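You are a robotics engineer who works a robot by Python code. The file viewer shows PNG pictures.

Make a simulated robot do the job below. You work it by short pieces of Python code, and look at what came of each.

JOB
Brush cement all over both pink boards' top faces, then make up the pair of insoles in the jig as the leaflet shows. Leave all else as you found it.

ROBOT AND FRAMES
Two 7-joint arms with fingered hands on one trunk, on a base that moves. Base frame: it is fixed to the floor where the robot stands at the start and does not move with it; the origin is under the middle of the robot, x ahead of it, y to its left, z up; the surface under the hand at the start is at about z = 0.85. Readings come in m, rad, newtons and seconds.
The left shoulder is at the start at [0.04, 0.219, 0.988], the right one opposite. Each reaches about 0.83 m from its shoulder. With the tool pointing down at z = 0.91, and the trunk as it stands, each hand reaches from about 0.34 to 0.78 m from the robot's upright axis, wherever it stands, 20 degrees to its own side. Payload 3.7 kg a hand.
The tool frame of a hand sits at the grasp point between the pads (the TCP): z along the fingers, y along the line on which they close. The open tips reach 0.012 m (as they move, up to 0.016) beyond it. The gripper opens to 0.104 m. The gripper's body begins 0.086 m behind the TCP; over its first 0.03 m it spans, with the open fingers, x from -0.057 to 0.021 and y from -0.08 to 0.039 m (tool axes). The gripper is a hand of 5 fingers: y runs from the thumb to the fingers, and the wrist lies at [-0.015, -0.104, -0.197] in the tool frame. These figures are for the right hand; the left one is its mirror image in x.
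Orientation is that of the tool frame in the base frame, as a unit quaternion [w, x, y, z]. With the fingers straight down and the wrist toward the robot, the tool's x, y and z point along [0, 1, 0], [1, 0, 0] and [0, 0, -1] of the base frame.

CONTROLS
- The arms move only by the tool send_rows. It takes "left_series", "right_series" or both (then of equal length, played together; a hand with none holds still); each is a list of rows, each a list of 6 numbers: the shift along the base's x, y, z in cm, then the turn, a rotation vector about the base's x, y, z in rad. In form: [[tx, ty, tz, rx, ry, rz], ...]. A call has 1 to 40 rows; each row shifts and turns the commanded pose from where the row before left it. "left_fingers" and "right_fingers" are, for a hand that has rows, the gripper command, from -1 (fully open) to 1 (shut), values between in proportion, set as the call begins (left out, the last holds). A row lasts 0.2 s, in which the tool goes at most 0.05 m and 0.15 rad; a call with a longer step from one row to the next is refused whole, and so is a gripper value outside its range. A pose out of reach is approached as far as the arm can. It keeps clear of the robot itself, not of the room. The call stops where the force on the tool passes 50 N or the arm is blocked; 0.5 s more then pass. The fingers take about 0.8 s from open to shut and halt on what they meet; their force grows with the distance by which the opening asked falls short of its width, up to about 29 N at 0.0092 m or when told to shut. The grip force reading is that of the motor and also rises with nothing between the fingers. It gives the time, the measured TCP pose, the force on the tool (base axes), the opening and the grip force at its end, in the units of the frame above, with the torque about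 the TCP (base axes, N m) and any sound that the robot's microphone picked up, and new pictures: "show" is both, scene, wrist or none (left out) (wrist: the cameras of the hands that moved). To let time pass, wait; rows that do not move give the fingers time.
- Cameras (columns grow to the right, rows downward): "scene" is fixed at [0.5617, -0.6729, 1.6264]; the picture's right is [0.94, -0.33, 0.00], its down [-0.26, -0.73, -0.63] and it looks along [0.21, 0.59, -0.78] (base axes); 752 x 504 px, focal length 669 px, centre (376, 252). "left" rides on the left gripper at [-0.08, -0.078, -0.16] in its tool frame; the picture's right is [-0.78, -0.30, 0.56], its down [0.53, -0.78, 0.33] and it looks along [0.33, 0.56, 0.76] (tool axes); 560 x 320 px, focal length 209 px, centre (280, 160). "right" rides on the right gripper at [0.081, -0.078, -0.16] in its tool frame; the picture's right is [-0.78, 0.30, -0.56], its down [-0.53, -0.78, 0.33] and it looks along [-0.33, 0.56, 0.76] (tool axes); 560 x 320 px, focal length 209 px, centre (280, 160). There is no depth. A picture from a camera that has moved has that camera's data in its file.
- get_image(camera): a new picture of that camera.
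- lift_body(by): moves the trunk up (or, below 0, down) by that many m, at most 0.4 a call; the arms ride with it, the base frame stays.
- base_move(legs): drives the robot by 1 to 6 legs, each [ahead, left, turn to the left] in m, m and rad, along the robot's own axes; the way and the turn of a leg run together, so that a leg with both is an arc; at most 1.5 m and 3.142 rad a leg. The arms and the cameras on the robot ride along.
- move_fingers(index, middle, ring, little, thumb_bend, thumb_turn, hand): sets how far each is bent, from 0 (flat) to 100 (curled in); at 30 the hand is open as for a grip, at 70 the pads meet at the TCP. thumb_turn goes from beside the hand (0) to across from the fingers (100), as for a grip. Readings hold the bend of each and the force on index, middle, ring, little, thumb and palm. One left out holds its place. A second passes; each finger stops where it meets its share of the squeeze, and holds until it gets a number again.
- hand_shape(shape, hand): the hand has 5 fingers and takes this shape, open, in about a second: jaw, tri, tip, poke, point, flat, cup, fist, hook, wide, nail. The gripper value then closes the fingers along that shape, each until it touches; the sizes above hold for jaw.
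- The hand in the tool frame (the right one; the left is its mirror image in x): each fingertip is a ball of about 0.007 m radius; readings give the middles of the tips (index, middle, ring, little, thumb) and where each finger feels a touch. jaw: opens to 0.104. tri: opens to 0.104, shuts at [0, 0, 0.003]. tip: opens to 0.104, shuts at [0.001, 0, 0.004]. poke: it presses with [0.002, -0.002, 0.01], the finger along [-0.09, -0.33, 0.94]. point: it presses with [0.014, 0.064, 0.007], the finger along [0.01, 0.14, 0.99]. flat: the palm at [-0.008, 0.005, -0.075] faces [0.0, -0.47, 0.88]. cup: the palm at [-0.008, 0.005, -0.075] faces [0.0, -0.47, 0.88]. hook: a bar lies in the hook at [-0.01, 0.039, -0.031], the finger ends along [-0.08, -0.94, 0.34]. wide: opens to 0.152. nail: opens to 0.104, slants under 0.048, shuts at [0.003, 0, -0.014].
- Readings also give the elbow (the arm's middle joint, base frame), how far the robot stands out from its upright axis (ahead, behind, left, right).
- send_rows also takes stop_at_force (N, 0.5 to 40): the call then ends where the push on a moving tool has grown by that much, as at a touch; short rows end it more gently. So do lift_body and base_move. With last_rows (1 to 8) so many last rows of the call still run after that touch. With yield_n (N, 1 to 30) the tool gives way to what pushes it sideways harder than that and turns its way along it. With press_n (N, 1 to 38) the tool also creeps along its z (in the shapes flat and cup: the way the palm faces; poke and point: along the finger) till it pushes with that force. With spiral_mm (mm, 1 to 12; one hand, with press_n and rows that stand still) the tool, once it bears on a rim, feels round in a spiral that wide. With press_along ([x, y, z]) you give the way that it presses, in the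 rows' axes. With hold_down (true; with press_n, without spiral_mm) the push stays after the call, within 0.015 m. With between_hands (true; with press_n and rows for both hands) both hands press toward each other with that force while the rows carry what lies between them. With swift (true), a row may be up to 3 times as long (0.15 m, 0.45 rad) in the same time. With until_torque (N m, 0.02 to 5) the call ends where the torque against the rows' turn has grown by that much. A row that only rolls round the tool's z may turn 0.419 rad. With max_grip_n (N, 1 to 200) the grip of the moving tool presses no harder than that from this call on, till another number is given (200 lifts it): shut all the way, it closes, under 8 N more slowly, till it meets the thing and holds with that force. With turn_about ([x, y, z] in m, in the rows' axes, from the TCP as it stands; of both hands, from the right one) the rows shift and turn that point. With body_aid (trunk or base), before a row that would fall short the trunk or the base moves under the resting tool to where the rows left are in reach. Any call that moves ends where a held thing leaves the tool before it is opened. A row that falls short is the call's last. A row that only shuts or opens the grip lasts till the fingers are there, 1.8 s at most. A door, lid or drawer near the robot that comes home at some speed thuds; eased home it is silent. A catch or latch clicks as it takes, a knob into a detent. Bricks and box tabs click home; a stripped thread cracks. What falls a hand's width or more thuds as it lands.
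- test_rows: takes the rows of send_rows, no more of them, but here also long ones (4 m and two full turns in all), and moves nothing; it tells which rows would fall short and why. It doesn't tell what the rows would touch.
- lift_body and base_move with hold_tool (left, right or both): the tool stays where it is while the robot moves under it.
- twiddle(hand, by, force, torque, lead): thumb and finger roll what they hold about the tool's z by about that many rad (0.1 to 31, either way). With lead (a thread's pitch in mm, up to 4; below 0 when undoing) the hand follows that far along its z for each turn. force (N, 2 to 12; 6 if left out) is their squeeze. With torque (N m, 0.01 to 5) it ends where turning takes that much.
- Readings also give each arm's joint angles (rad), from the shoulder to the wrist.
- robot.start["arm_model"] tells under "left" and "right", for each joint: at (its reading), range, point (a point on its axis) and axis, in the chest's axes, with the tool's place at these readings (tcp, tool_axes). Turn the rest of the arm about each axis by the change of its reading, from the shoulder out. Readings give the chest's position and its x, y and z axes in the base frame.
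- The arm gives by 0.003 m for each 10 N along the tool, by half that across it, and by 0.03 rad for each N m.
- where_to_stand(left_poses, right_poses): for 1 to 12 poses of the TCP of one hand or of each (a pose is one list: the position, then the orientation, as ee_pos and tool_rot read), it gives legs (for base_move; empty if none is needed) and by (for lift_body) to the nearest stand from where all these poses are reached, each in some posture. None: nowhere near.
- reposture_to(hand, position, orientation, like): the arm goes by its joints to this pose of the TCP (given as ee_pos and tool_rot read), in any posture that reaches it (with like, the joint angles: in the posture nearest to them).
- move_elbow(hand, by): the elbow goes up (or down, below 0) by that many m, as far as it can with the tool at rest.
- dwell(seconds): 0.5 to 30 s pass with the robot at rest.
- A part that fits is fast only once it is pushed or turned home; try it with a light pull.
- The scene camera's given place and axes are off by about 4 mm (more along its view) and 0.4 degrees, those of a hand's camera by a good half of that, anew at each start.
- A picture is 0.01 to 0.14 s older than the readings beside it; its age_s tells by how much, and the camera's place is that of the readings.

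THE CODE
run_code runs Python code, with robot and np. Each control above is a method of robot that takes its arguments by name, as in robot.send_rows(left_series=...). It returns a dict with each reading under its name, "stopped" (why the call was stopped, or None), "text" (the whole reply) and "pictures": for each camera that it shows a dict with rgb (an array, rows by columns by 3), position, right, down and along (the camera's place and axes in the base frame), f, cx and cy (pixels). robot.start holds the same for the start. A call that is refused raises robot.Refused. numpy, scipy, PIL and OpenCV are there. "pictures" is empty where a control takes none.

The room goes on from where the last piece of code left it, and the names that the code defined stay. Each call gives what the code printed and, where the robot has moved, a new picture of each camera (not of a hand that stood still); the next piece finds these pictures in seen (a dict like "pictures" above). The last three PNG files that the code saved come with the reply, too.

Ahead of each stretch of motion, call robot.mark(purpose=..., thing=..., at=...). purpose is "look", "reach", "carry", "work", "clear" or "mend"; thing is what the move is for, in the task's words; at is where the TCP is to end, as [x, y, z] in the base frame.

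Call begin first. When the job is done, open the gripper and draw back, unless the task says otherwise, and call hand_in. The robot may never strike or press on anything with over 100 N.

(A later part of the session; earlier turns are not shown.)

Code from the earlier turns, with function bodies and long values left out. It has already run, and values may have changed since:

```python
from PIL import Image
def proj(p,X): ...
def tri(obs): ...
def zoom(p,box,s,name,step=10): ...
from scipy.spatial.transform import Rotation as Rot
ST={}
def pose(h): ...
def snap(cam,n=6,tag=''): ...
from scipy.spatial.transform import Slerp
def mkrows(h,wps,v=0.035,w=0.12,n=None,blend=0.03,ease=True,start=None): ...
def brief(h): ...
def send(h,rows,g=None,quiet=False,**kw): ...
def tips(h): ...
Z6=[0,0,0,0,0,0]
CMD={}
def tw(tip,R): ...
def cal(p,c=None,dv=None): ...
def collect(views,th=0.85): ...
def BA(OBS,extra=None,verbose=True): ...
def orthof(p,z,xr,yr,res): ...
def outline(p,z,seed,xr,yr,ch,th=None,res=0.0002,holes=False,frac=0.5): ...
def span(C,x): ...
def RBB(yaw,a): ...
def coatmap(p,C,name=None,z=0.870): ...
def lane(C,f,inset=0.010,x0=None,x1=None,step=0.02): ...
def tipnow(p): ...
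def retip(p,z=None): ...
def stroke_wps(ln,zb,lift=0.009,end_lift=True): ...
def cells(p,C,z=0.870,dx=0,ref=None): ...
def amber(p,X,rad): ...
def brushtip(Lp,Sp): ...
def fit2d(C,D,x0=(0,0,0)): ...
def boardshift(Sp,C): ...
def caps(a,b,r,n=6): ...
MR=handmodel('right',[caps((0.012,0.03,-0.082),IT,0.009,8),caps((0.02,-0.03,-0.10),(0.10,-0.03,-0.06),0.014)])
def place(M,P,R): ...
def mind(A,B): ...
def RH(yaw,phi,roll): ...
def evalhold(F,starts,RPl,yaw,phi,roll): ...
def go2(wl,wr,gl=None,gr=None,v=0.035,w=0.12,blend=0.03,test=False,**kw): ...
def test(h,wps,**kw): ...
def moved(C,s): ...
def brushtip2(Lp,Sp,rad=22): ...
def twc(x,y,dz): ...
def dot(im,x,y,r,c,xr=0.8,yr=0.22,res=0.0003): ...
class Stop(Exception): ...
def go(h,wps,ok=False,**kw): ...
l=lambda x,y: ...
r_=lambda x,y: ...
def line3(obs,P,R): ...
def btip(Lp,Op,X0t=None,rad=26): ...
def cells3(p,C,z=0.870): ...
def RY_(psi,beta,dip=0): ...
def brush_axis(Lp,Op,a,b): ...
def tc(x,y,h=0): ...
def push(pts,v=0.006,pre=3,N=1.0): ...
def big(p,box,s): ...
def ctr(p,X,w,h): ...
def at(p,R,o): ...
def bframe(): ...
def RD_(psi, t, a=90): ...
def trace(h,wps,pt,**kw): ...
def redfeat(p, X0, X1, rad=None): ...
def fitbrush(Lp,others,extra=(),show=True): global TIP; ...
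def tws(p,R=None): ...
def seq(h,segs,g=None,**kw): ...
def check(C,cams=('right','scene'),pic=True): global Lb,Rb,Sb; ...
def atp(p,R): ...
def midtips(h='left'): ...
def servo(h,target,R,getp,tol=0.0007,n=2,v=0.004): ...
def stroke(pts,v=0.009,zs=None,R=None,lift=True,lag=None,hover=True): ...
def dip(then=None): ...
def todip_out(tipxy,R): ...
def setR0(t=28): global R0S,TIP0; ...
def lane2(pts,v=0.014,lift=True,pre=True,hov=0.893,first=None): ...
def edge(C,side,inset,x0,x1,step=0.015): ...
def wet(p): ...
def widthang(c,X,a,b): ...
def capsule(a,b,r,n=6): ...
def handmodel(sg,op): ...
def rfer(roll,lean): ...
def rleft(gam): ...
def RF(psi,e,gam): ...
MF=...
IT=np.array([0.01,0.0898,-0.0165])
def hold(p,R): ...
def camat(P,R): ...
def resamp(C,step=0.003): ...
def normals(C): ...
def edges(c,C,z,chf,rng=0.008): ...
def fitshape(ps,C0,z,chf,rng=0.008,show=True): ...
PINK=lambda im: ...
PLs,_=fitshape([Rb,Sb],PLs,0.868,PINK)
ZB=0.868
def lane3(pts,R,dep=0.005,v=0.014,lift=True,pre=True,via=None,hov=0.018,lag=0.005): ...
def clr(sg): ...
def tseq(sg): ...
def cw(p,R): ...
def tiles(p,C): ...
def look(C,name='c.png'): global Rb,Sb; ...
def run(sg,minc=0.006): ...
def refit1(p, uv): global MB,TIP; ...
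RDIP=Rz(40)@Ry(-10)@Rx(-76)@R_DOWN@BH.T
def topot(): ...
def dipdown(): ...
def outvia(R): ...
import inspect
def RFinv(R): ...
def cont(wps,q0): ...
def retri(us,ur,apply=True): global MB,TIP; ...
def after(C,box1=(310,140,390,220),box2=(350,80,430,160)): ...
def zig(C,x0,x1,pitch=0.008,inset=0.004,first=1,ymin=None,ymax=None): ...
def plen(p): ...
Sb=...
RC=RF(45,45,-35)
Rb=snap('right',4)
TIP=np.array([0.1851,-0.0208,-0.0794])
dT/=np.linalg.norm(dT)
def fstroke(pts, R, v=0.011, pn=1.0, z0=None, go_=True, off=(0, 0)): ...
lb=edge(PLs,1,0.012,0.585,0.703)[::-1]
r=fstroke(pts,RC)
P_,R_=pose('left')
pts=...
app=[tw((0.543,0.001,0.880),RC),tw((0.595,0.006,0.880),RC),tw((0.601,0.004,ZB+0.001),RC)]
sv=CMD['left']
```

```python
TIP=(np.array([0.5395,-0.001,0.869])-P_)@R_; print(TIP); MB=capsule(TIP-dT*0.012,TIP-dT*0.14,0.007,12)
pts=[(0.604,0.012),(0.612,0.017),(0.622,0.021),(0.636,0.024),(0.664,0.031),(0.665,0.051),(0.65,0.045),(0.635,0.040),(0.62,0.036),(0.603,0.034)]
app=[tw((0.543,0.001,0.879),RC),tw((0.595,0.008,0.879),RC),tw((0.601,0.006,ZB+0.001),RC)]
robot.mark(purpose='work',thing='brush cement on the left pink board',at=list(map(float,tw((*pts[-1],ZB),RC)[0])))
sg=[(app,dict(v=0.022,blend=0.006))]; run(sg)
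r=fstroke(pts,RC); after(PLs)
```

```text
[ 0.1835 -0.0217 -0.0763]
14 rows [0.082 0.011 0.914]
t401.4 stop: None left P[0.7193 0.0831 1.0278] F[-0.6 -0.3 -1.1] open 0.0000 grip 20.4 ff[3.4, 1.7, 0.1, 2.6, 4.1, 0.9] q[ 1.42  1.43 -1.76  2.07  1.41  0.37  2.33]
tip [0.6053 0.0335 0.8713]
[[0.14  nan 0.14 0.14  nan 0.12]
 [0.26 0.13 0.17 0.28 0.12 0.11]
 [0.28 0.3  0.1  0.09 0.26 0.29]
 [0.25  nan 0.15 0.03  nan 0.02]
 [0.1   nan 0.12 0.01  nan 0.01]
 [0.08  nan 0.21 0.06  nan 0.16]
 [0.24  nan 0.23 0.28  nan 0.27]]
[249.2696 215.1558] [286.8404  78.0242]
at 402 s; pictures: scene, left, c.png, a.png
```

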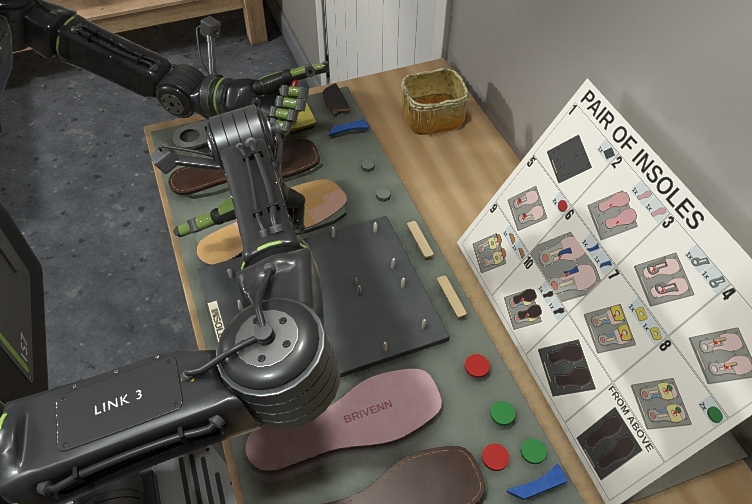

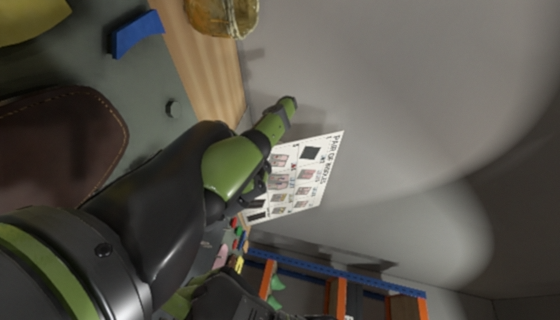

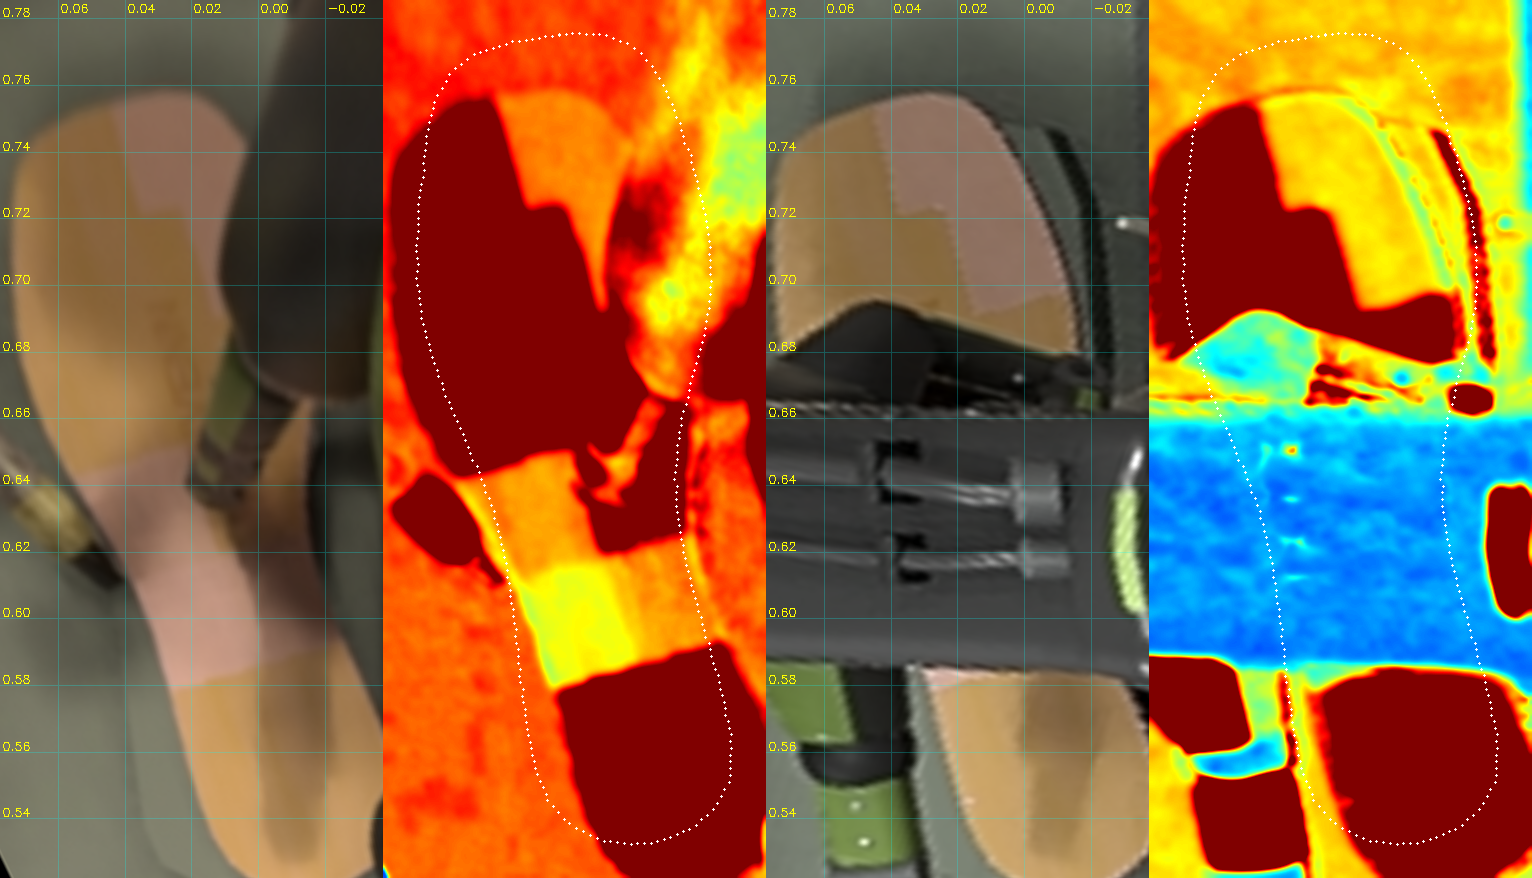

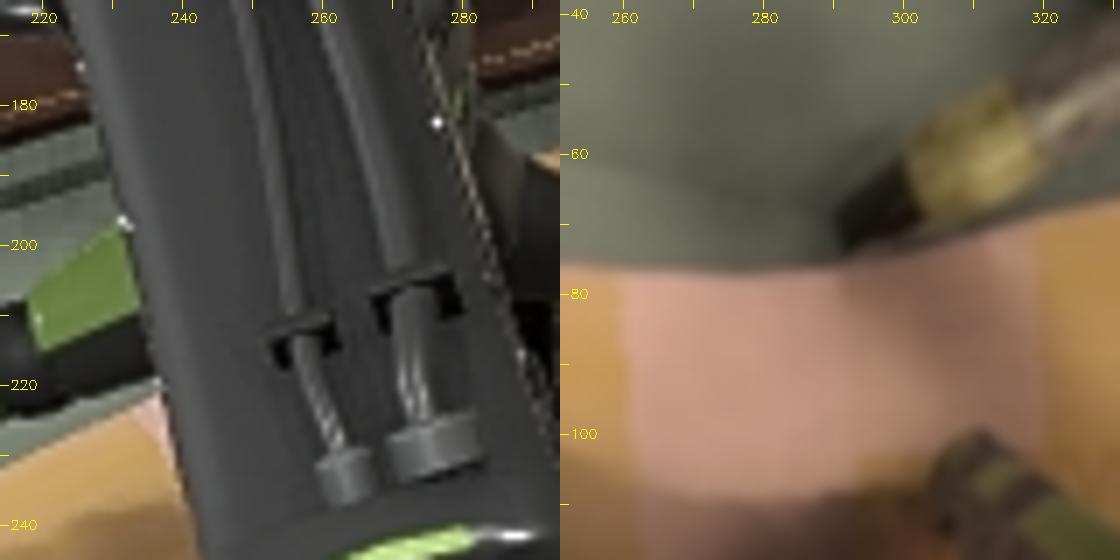

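```python
Lb=snap('left',4)
Image.fromarray(np.vstack([zoom(Sb,(160,40,380,290),4,None)])).save('a.png')
Image.fromarray(big(Rb,(120,0,480,220),4)).save('b.png')
print(brief('left'),ST['left_touch'],ST['left_bend'],ST['left_fingertips']); print(brief('right'))
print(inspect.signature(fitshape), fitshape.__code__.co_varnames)
```

```text
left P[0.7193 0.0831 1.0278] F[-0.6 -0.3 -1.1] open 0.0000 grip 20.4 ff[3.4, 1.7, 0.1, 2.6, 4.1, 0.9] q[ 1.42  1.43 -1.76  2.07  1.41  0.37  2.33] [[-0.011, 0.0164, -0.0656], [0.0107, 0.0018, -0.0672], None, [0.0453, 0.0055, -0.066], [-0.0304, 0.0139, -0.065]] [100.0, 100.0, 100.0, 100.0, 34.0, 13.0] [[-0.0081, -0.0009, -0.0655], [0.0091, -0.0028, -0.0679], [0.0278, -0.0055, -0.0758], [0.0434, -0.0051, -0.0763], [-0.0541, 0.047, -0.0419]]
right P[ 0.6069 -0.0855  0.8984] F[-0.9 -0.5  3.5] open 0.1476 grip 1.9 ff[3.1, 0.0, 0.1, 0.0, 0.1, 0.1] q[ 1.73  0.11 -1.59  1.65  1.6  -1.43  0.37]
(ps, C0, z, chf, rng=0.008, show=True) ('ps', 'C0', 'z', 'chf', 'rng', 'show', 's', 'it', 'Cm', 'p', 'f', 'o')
at 402 s; pictures: a.png, b.png
```

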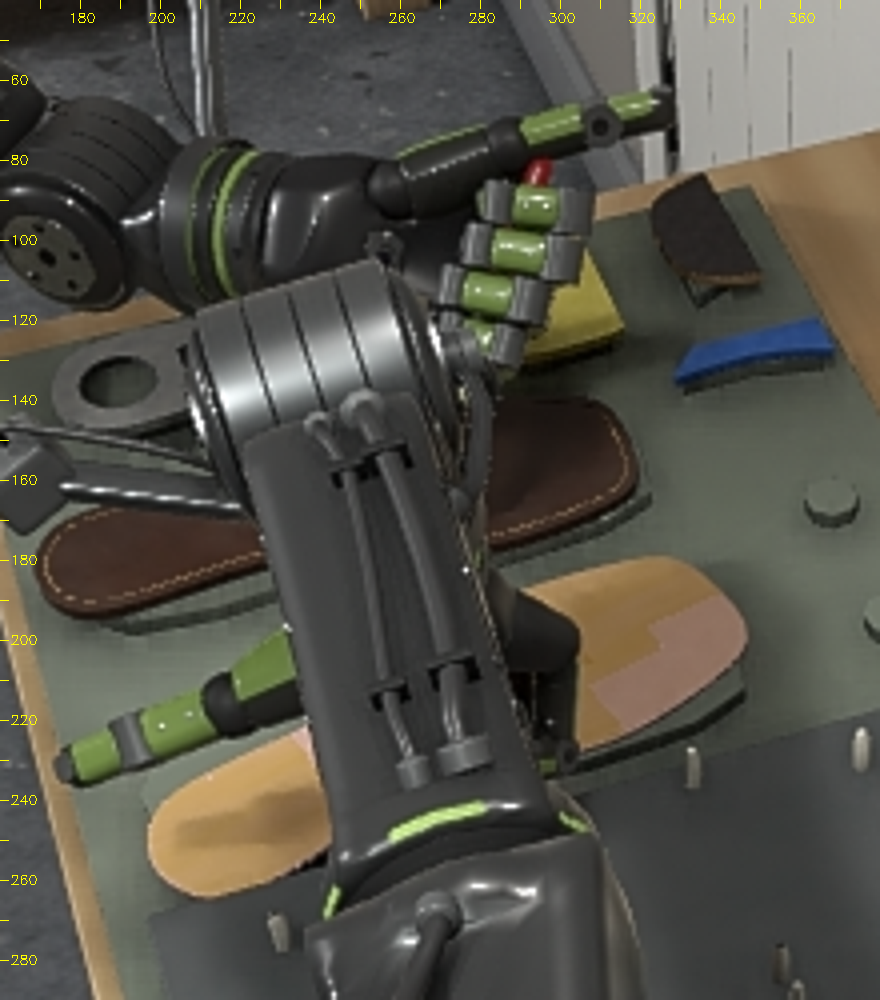

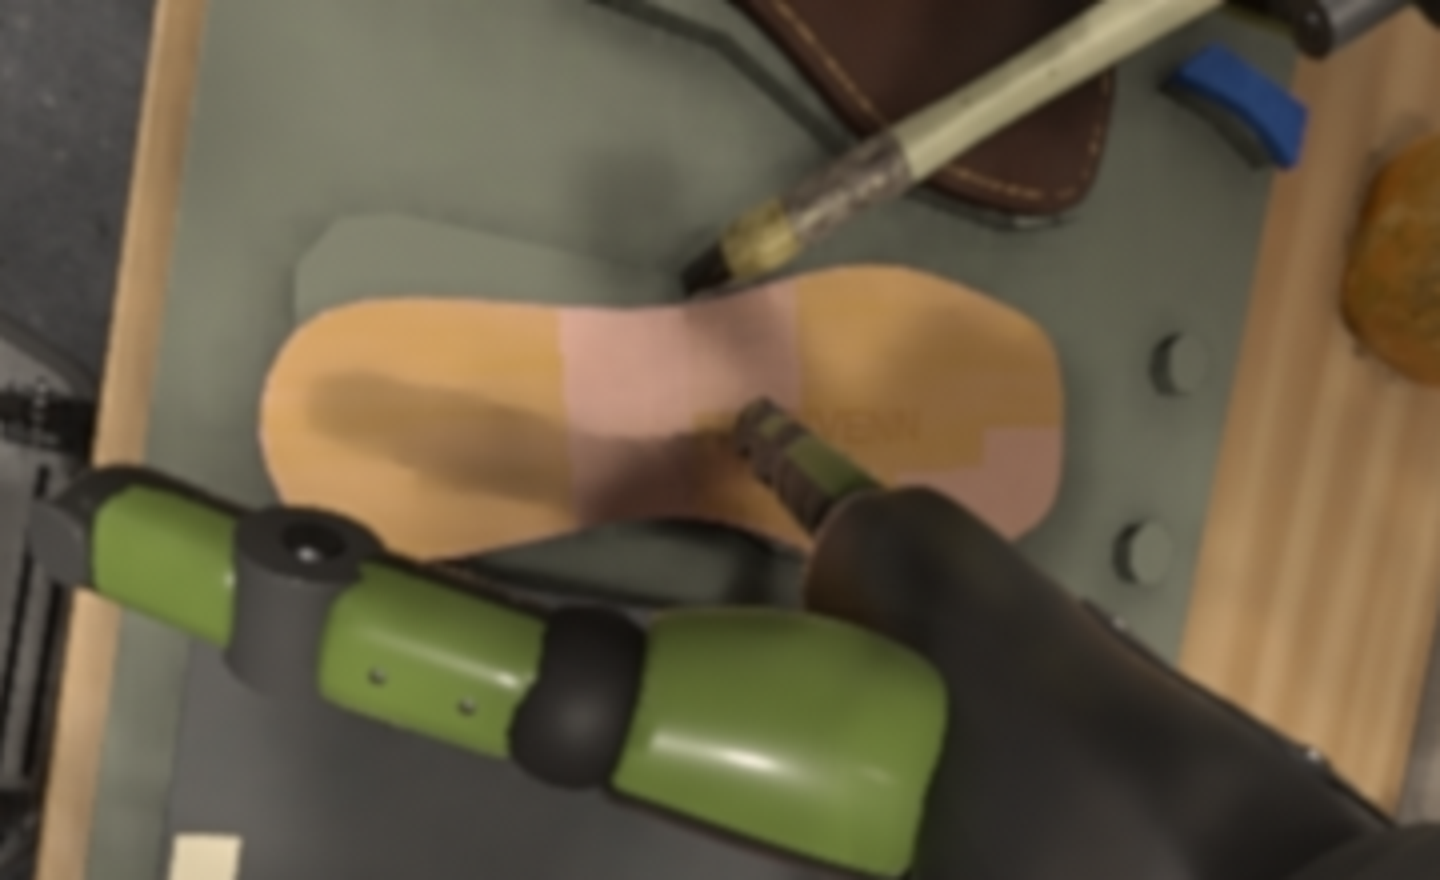

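```python
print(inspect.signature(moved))
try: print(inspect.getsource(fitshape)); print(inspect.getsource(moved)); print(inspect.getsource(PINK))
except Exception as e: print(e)
def rig(C,dx,dy,deg,c=None):
    c=C.mean(0) if c is None else np.array(c); a=np.radians(deg); M=np.array([[np.cos(a),-np.sin(a)],[np.sin(a),np.cos(a)]]); return (C-c)@M.T+c+[dx,dy]
G=rig(PLs,-0.018,-0.003,8.5,c=(0.64,0.015))
o=fitshape([Rb,Sb],G,0.868,PINK); print(type(o), len(o))
```

```text
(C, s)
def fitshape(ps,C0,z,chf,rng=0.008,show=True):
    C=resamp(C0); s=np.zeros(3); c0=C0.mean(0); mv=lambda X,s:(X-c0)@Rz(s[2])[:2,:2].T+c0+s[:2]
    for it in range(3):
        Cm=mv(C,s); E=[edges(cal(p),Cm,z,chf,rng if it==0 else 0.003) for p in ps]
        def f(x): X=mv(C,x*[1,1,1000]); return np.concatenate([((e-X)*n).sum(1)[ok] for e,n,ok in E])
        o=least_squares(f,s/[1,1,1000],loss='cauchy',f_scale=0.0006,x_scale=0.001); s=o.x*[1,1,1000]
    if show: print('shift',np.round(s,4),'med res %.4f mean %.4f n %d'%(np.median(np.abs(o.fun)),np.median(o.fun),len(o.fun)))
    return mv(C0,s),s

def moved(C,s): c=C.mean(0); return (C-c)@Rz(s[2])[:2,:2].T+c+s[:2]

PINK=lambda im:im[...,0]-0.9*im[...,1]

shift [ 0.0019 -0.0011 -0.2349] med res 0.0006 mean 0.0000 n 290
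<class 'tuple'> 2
at 402 s; pictures: none, as the robot has not moved
```

```python
PL2=o[0]
def rigfit(A_,B_):
    a,b=A_.mean(0),B_.mean(0); H=(A_-a).T@(B_-b); U,S_,Vt=np.linalg.svd(H); M=Vt.T@U.T
    return lambda X:(np.array(X)-a)@M.T+b
TL=rigfit(PLs,PL2); print(TL([(0.546,0.004),(0.602,0.01),(0.637,0.018),(0.672,0.025),(0.707,0.01),(0.775,0.02)]))
TIP=np.array([0.178,-0.019,-0.081]); MB=capsule(TIP-dT*0.012,TIP-dT*0.14,0.007,12)
CMD['left']=(pose('left')[0],RC); CMD['right']=None
RHH=RH(20,28,-5); Pr,Rr=pose('right'); ft=Pr+Rr@IT; print(ft)
hp=np.array([0.538,-0.004])
T0=CMD['left'][0]+RC@TIP; print(T0)
Rm=Slerp([0,1],Rot.from_matrix([RDIP,RC]))([0.35])[0].as_matrix()
wl=[tw(T0+[0.008,0.012,0.022],RC),tw((0.70,0.085,0.93),RC),tw((0.885,0.13,0.948),Rm),tw((0.961,0.177,0.942),RDIP)]
wr=[at(ft+[0,0,0.02],Rr,IT),at((hp[0]+0.01,hp[1],0.897),RHH,IT),at((hp[0],hp[1],0.884),RHH,IT)]
go2(wl,wr,test=True,blend=0.012)
# clearance along the joint motion
sl,sr=CMD['left'],pose('right'); n=max(len(mkrows('left',wl,0.035,0.12,None,0.012,start=sl)),len(mkrows('right',wr,0.035,0.12,None,0.012,start=sr)))
def path(h,wps,st,n=None,**k):
    P,R=st[0].copy(),st[1]; out=[]
    for x in mkrows(h,wps,start=st,n=n,**k):
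        P=P+np.array(x[:3])/100; R=Rot.from_rotvec(x[3:]).as_matrix()@R; out.append((P,R))
    return out
pl,pr=path('left',wl,sl,n,blend=0.012),path('right',wr,sr,n,blend=0.012)
print(n,min(mind(place(MF,*a),place(MR,*b)) for a,b in zip(pl,pr)),min(mind(place(MB,*a),place(MR,*b)) for a,b in zip(pl,pr)))
```

```text
[[ 0.5325 -0.0134]
 [ 0.587   0.0006]
 [ 0.6205  0.0135]
 [ 0.6541  0.0255]
 [ 0.6909  0.0156]
 [ 0.7568  0.0353]]
[ 0.6331 -0.002   0.8705]
[0.6068 0.0395 0.8728]
every row is in reach
left fingertips at the last pose, as now bent (base frame): [[0.963, 0.129, 1.123], [0.961, 0.135, 1.105], [0.957, 0.143, 1.089], [0.958, 0.149, 1.073], [1.008, 0.129, 1.175]]
right fingertips at the last pose, as now bent (base frame): [[0.55, 0.002, 0.885], [0.483, -0.041, 0.964], [0.489, -0.055, 0.971], [0.494, -0.064, 0.976], [0.42, 0.055, 0.968]]
15 0.11131767985142592 0.04206361885221759
at 402 s; pictures: scene
```

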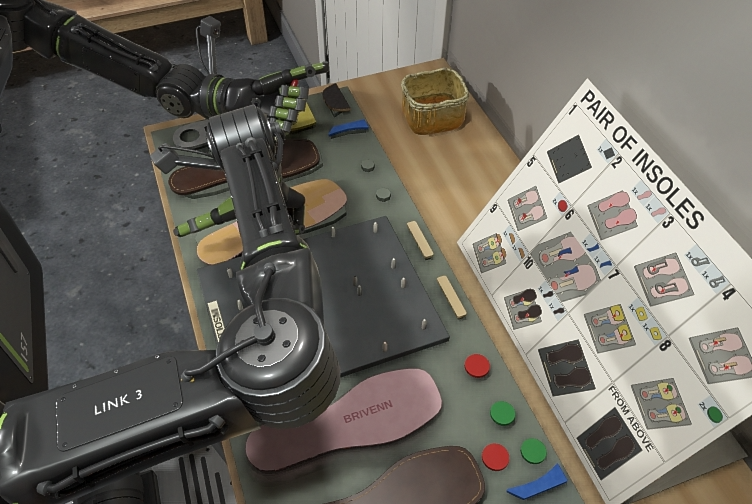

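```python
print(ST['right_fingertips'][0],ST['right_bend'])
hp=np.array([0.534,-0.007])
wr=[at(ft+[0,0,0.022],Rr,IT),at((hp[0]+0.012,hp[1],0.899),RHH,IT),at((hp[0],hp[1],0.884),RHH,IT)]
robot.mark(purpose='carry',thing='brush to the cement pot',at=list(map(float,wl[-1][0])))
go2(wl,wr,blend=0.012)
print(ST['right_fingertips'][0],tips('right')[0],ST['left_elbow'])
Sb=snap('scene',4); P_,R_=pose('left'); us=proj(cal(Sb),P_+R_@TIP); print(us)
zoom(Sb,(380,20,500,140),7,'a.png')
```

```text
[0.0122, 0.0989, -0.0273] [0.0, 100.0, 100.0, 100.0, 33.0, 15.0]
t405.0 stop: None
left P[1.0054 0.0818 1.1065] F[ 0.4  0.5 -0.4] open 0.0000 grip 28.3 ff[2.2, 1.8, 0.0, 3.1, 0.9, 0.6] q[ 1.48  0.67 -1.3   1.06  0.49 -0.16  2.19]
right P[ 0.4558 -0.0468  0.9104] F[ 0.   1.1 -0.3] open 0.1480 grip 0.1 ff[0.0, 0.1, 0.1, 0.0, 0.0, 0.1] q[ 1.88 -0.09 -1.56  1.93  1.71 -1.53  1.62]
[0.011, 0.0976, -0.0264] [ 0.5432 -0.0011  0.8856] [0.5217, 0.252, 1.05]
[432.3221  75.2892]
at 405 s; pictures: scene, right, left, a.png
```

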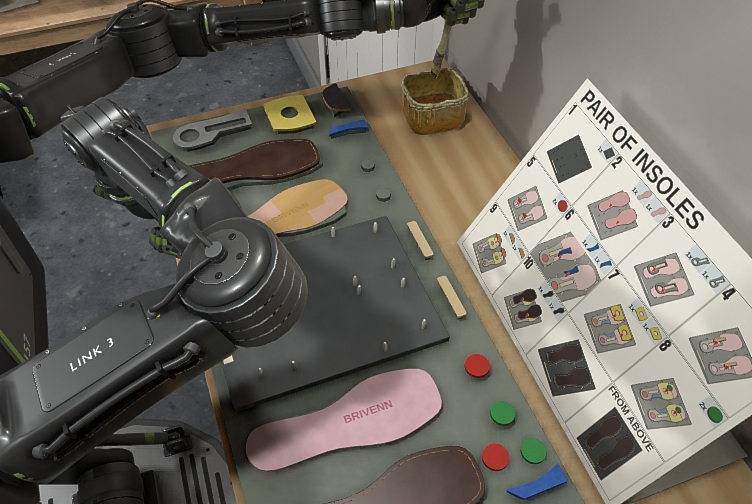

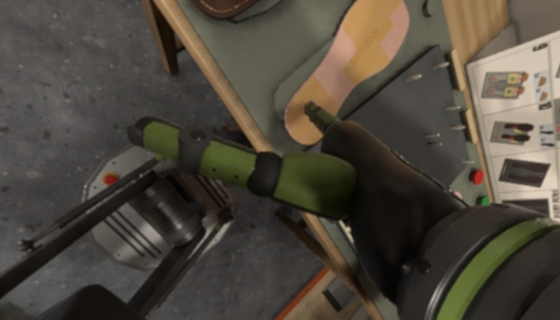

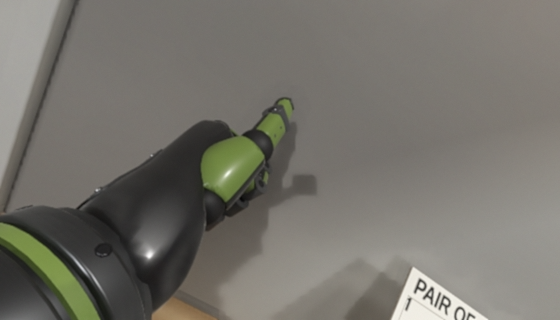

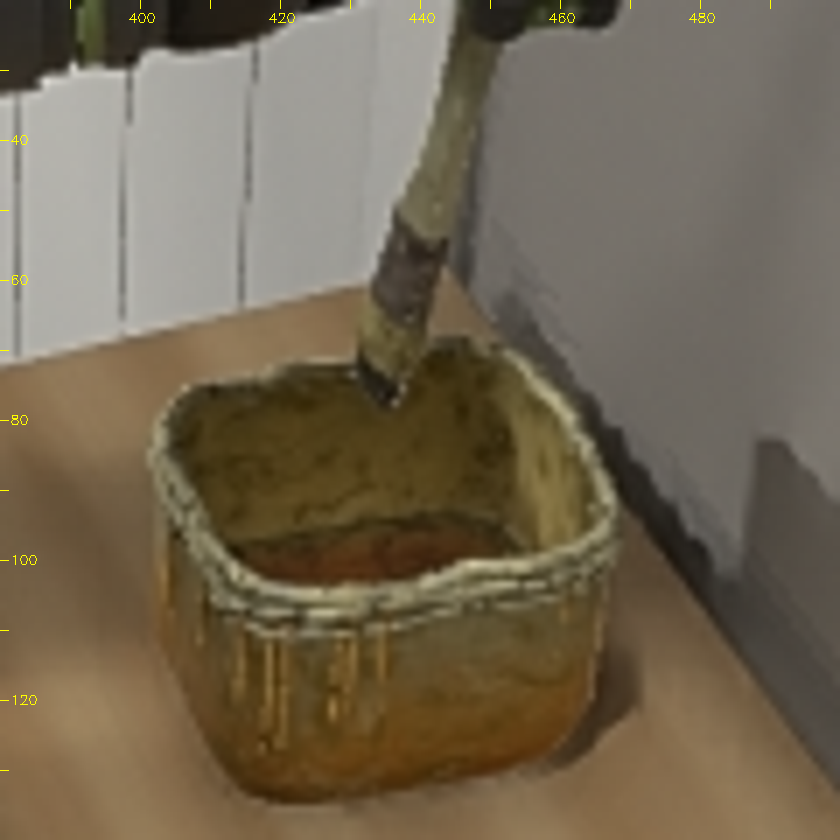

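```python
IT=np.array([0.011,0.0976,-0.0264])
def press_hold(p,R,n=7,thing='hold the left pink board down'):
    robot.mark(purpose='work',thing=thing,at=list(map(float,hold(p,R)[0])))
    st=CMD.get('right') or pose('right')
    go('right',[(hold(p,R)[0]+[0,0,0.001],R)],v=0.008,quiet=True)
    r=send('right',[Z6]*5,press_n=n,press_along=[0,0,-1],hold_down=True); CMD['right']=None
    print(tips('right')[0],ST.get('right_still pressing with'))
press_hold((0.538,-0.005),RHH)
dipdown(); print(brief('left'))
```

```text
t407.5 stop: None right P[ 0.4514 -0.0494  0.8959] F[-0.9  0.4  4.9] open 0.1499 grip 2.3 ff[4.7, 0.1, 0.0, 0.0, 0.0, 0.1] q[ 1.86 -0.09 -1.59  1.98  1.67 -1.5   1.67]
[ 0.544  -0.0022  0.8749] 7
left P[1.0054 0.0807 1.0363] F[ 0.  -0.1  0.6] open 0.0000 grip 28.9 ff[2.1, 1.7, 0.1, 3.0, 0.9, 0.5] q[ 1.24  0.62 -1.06  1.04  0.32 -0.1   2.14]
at 409 s; pictures: scene, right, left
```

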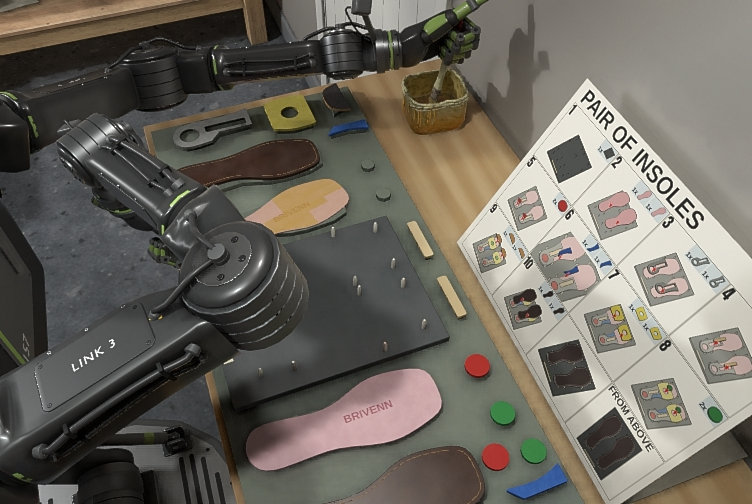

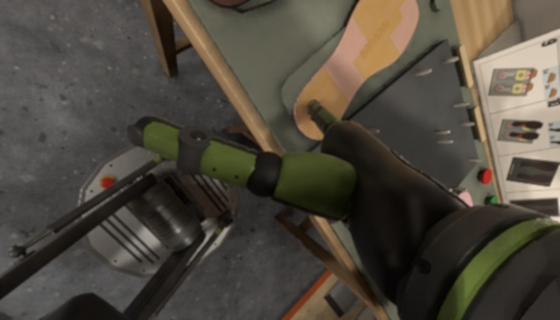

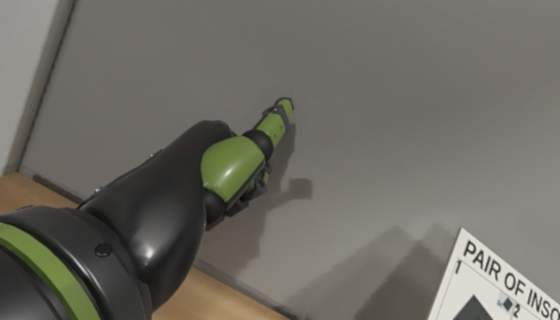

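```python
RB=RF(12,56,6)
wps=outvia(RB)+[tw((0.74,0.06,0.915),RB),tw((0.655,0.025,0.892),RB)]
robot.mark(purpose='work',thing='brush cement on the left pink board',at=list(map(float,wps[-1][0])))
run([(wps,dict(v=0.04,blend=0.015))]); print(brief('left'),ST['left_elbow'])
after(PL2)
PL2,_=fitshape([Rb,Sb],PL2,0.868,PINK); TL=rigfit(PLs,PL2)
```

```text
left P[ 0.7763 -0.006   1.0436] F[-0.2  0.7 -1. ] open 0.0000 grip 28.9 ff[2.2, 1.7, 0.1, 2.8, 0.8, 0.4] q[ 1.6   1.15 -1.61  2.01  0.86 -0.33  2.76] [0.41, 0.3535, 1.0765]
[[ nan  nan 0.42 0.29  nan 0.1 ]
 [ nan 0.39 0.1  0.3  0.32 0.1 ]
 [ nan 0.29 0.29 0.3  0.32 0.32]
 [0.1   nan 0.25 0.1   nan 0.28]
 [0.08  nan 0.11 0.04  nan 0.01]
 [0.28  nan 0.25 0.03  nan 0.02]
 [0.25  nan 0.22 0.02  nan 0.01]]
[280.2122 200.1227] [382.5137  27.2528]
shift [ 0.0037 -0.0007  0.7144] med res 0.0008 mean 0.0006 n 255
at 412 s; pictures: scene, left, c.png, a.png
```

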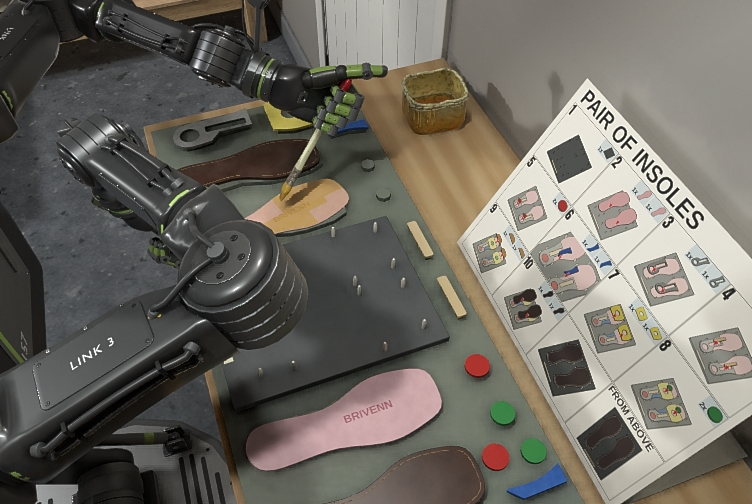

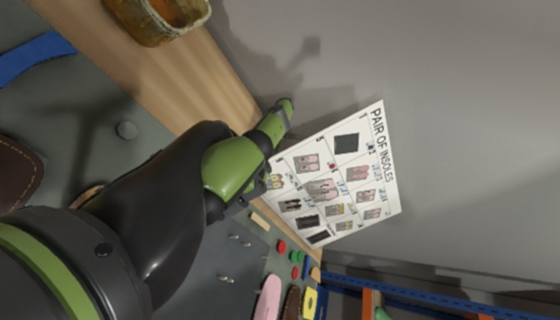

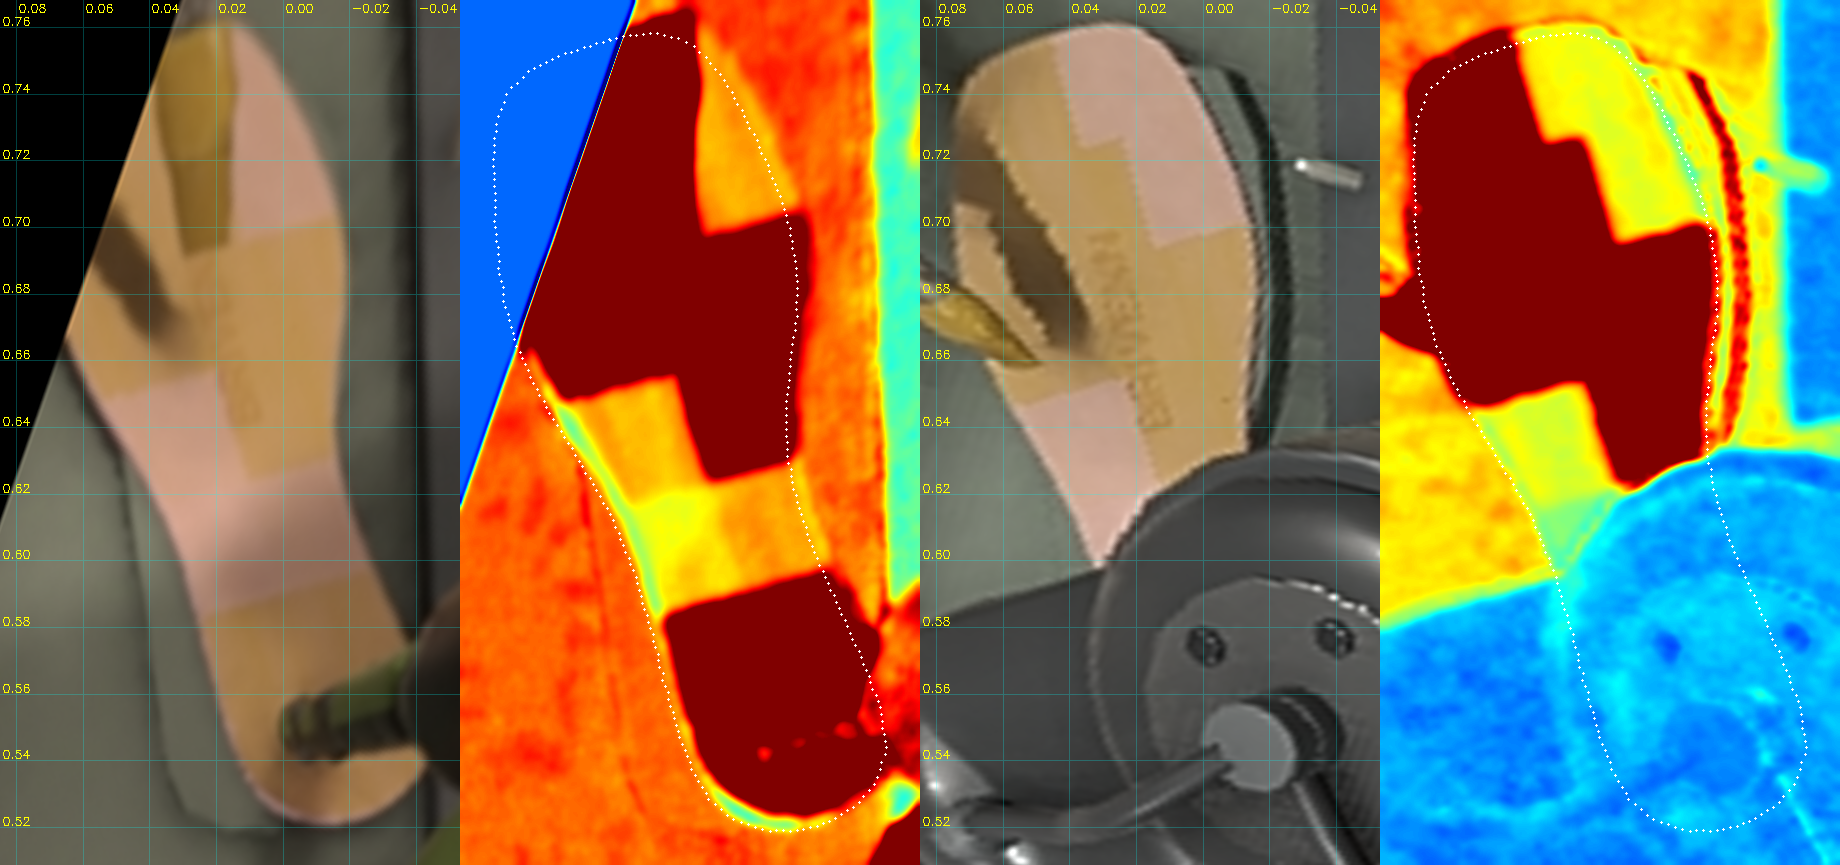

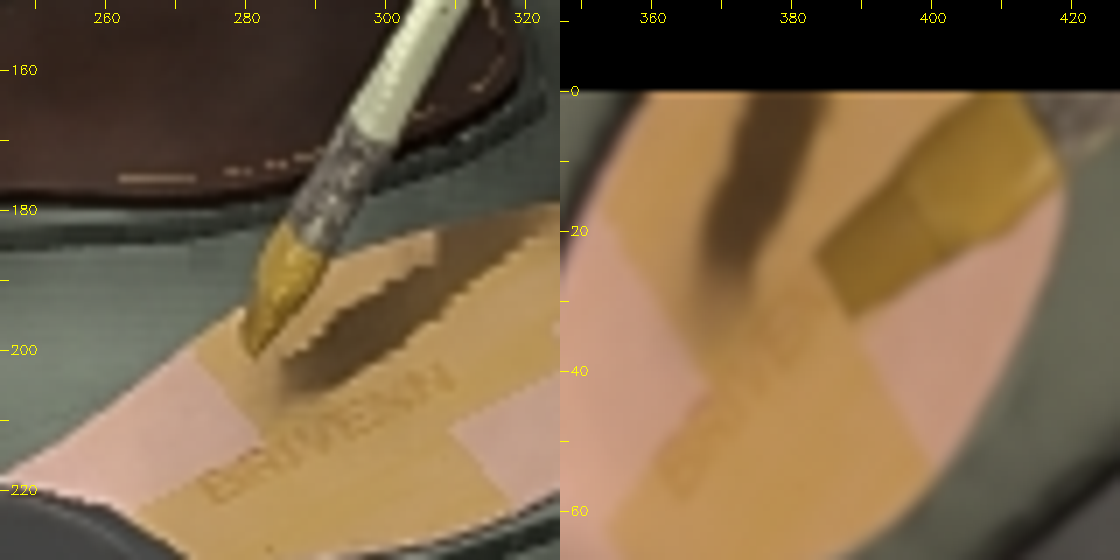

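```python
retri((280.6,199.3),(386,28.5))
P_,R_=pose('left')
for a,b in (((279.8,197),(383.5,24)),((281.3,201.5),(388.5,33))): print(tri([(cal(Sb),*a),(cal(Rb),*b)]))
Z1=zig(PLs,0.606,0.633,pitch=0.009,inset=0.0055,first=-1); 
Z2=zig(PLs,0.642,0.668,pitch=0.009,inset=0.0055,first=-1,ymin=lambda x:0.021+(x-0.64)*0.2)
print(np.round(Z1+Z2,3).tolist())
W=TL(Z1+Z2); print(np.round(W,3).tolist(),plen(W))
app=[tw((W[0][0]+0.008,W[0][1],0.884),RB),tw((*W[0],ZB+0.002),RB)]
print(clr([(app,dict(v=0.022,blend=0.006))]))
sv=CMD['left']; CMD['left']=app[-1]; fstroke(W[1:],RB,go_=False); CMD['left']=sv
```

```text
tip [ 0.1753 -0.0213 -0.0783] old [ 0.178 -0.019 -0.081] [array([-0.1,  0.3]), array([ 0.3, -0.5])]
(array([0.6548, 0.0306, 0.8959]), [array([-0.1,  0.5]), array([ 0.5, -0.8])])
(array([0.6547, 0.0197, 0.8976]), [array([-0.1,  0.2]), array([ 0.2, -0.3])])
[[0.606, 0.033], [0.606, -0.01], [0.615, -0.008], [0.615, 0.034], [0.624, 0.037], [0.624, -0.006], [0.633, -0.005], [0.633, 0.039], [0.642, 0.042], [0.642, 0.021], [0.651, 0.023], [0.651, 0.045], [0.659, 0.049], [0.659, 0.025], [0.668, 0.027], [0.668, 0.053]]
[[0.591, 0.023], [0.598, -0.02], [0.607, -0.017], [0.6, 0.025], [0.608, 0.029], [0.615, -0.014], [0.624, -0.011], [0.617, 0.032], [0.625, 0.037], [0.629, 0.017], [0.637, 0.02], [0.633, 0.042], [0.641, 0.047], [0.645, 0.023], [0.653, 0.026], [0.649, 0.051]] 0.3294070605097952
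[0.09  0.06  0.947]
29 rows [0.074 0.057 0.947]
at 412 s; pictures: scene
```

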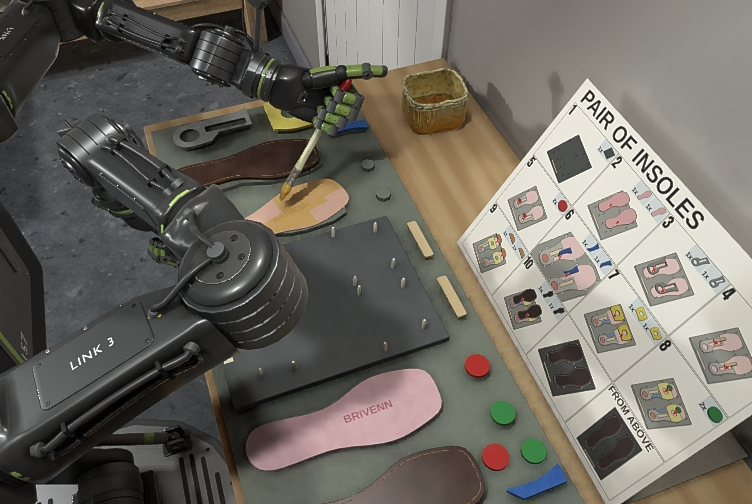

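```python
def fstroke(pts,R,v=0.012,pn=1.0,go_=True,off=(0,0),lift=0.0):
    P0,_=CMD.get('left') or pose('left'); T=(P0+R@TIP); zt=T[2]
    Q=np.vstack([T[:2],np.array(pts)+off]); rows=[]
    for a,b in zip(Q[:-1],Q[1:]):
        n=max(1,int(np.ceil(np.linalg.norm(b-a)/v-0.15))); rows+=[[float((b-a)[0]*100/n),float((b-a)[1]*100/n),0,0,0,0]]*n
    wps=[tw((x,y,zt),R) for x,y in Q[1:]]
    c=clr([(wps,dict(v=v,blend=0.002,ease=False))]); t=robot.test_rows(left_series=rows[:40])['text']
    if min(c[:2])<0.006 or 'every row' not in t: print(c,t[:300]); raise Stop('plan')
    print(len(rows),'rows',c,'len %.3f'%plen(Q))
    if not go_: return
    k=int(np.ceil(len(rows)/40)); m=int(np.ceil(len(rows)/k))
    for i in range(0,len(rows),m):
        r=send('left',rows[i:i+m],press_n=pn,press_along=[0,0,-1])
        P_,R_=pose('left'); print('tip',P_+R_@TIP)
        if r['stopped']: CMD['left']=None; raise Stop(r['stopped'])
    CMD['left']=(np.r_[wps[-1][0][:2],pose('left')[0][2]],R); return r
robot.mark(purpose='work',thing='brush cement on the left pink board',at=list(map(float,tw((*W[-1],ZB),RB)[0])))
app=[tw((W[0][0]+0.012,W[0][1],0.883),RB),tw((W[0][0]+0.002,W[0][1],ZB+0.001),RB)]
run([(app,dict(v=0.022,blend=0.006))])
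fstroke(W[1:],RB,off=(0.002,0)); after(PL2)
```

```text
32 rows [0.077 0.059 0.946] len 0.329
t420.5 stop: None left P[0.7729 0.0236 1.0123] F[-0.9  0.9  0.4] open 0.0000 grip 29.4 ff[2.9, 1.7, 0.0, 3.6, 0.0, 0.0] q[ 1.2   1.21 -1.25  2.    1.04 -0.3   2.43]
tip [0.6524 0.0547 0.8645]
[[ nan  nan 0.27 0.12  nan 0.29]
 [ nan 0.29 0.3  0.12 0.32 0.32]
 [ nan 0.27 0.29 0.12 0.29 0.31]
 [0.11  nan 0.21 0.11  nan 0.27]
 [0.24  nan 0.11 0.05  nan 0.01]
 [0.28  nan 0.24 0.03  nan 0.03]
 [0.25  nan 0.21 0.01  nan 0.02]]
[276.6087 201.1716] [355.2269  15.946 ]
at 421 s; pictures: scene, left, c.png, a.png
```

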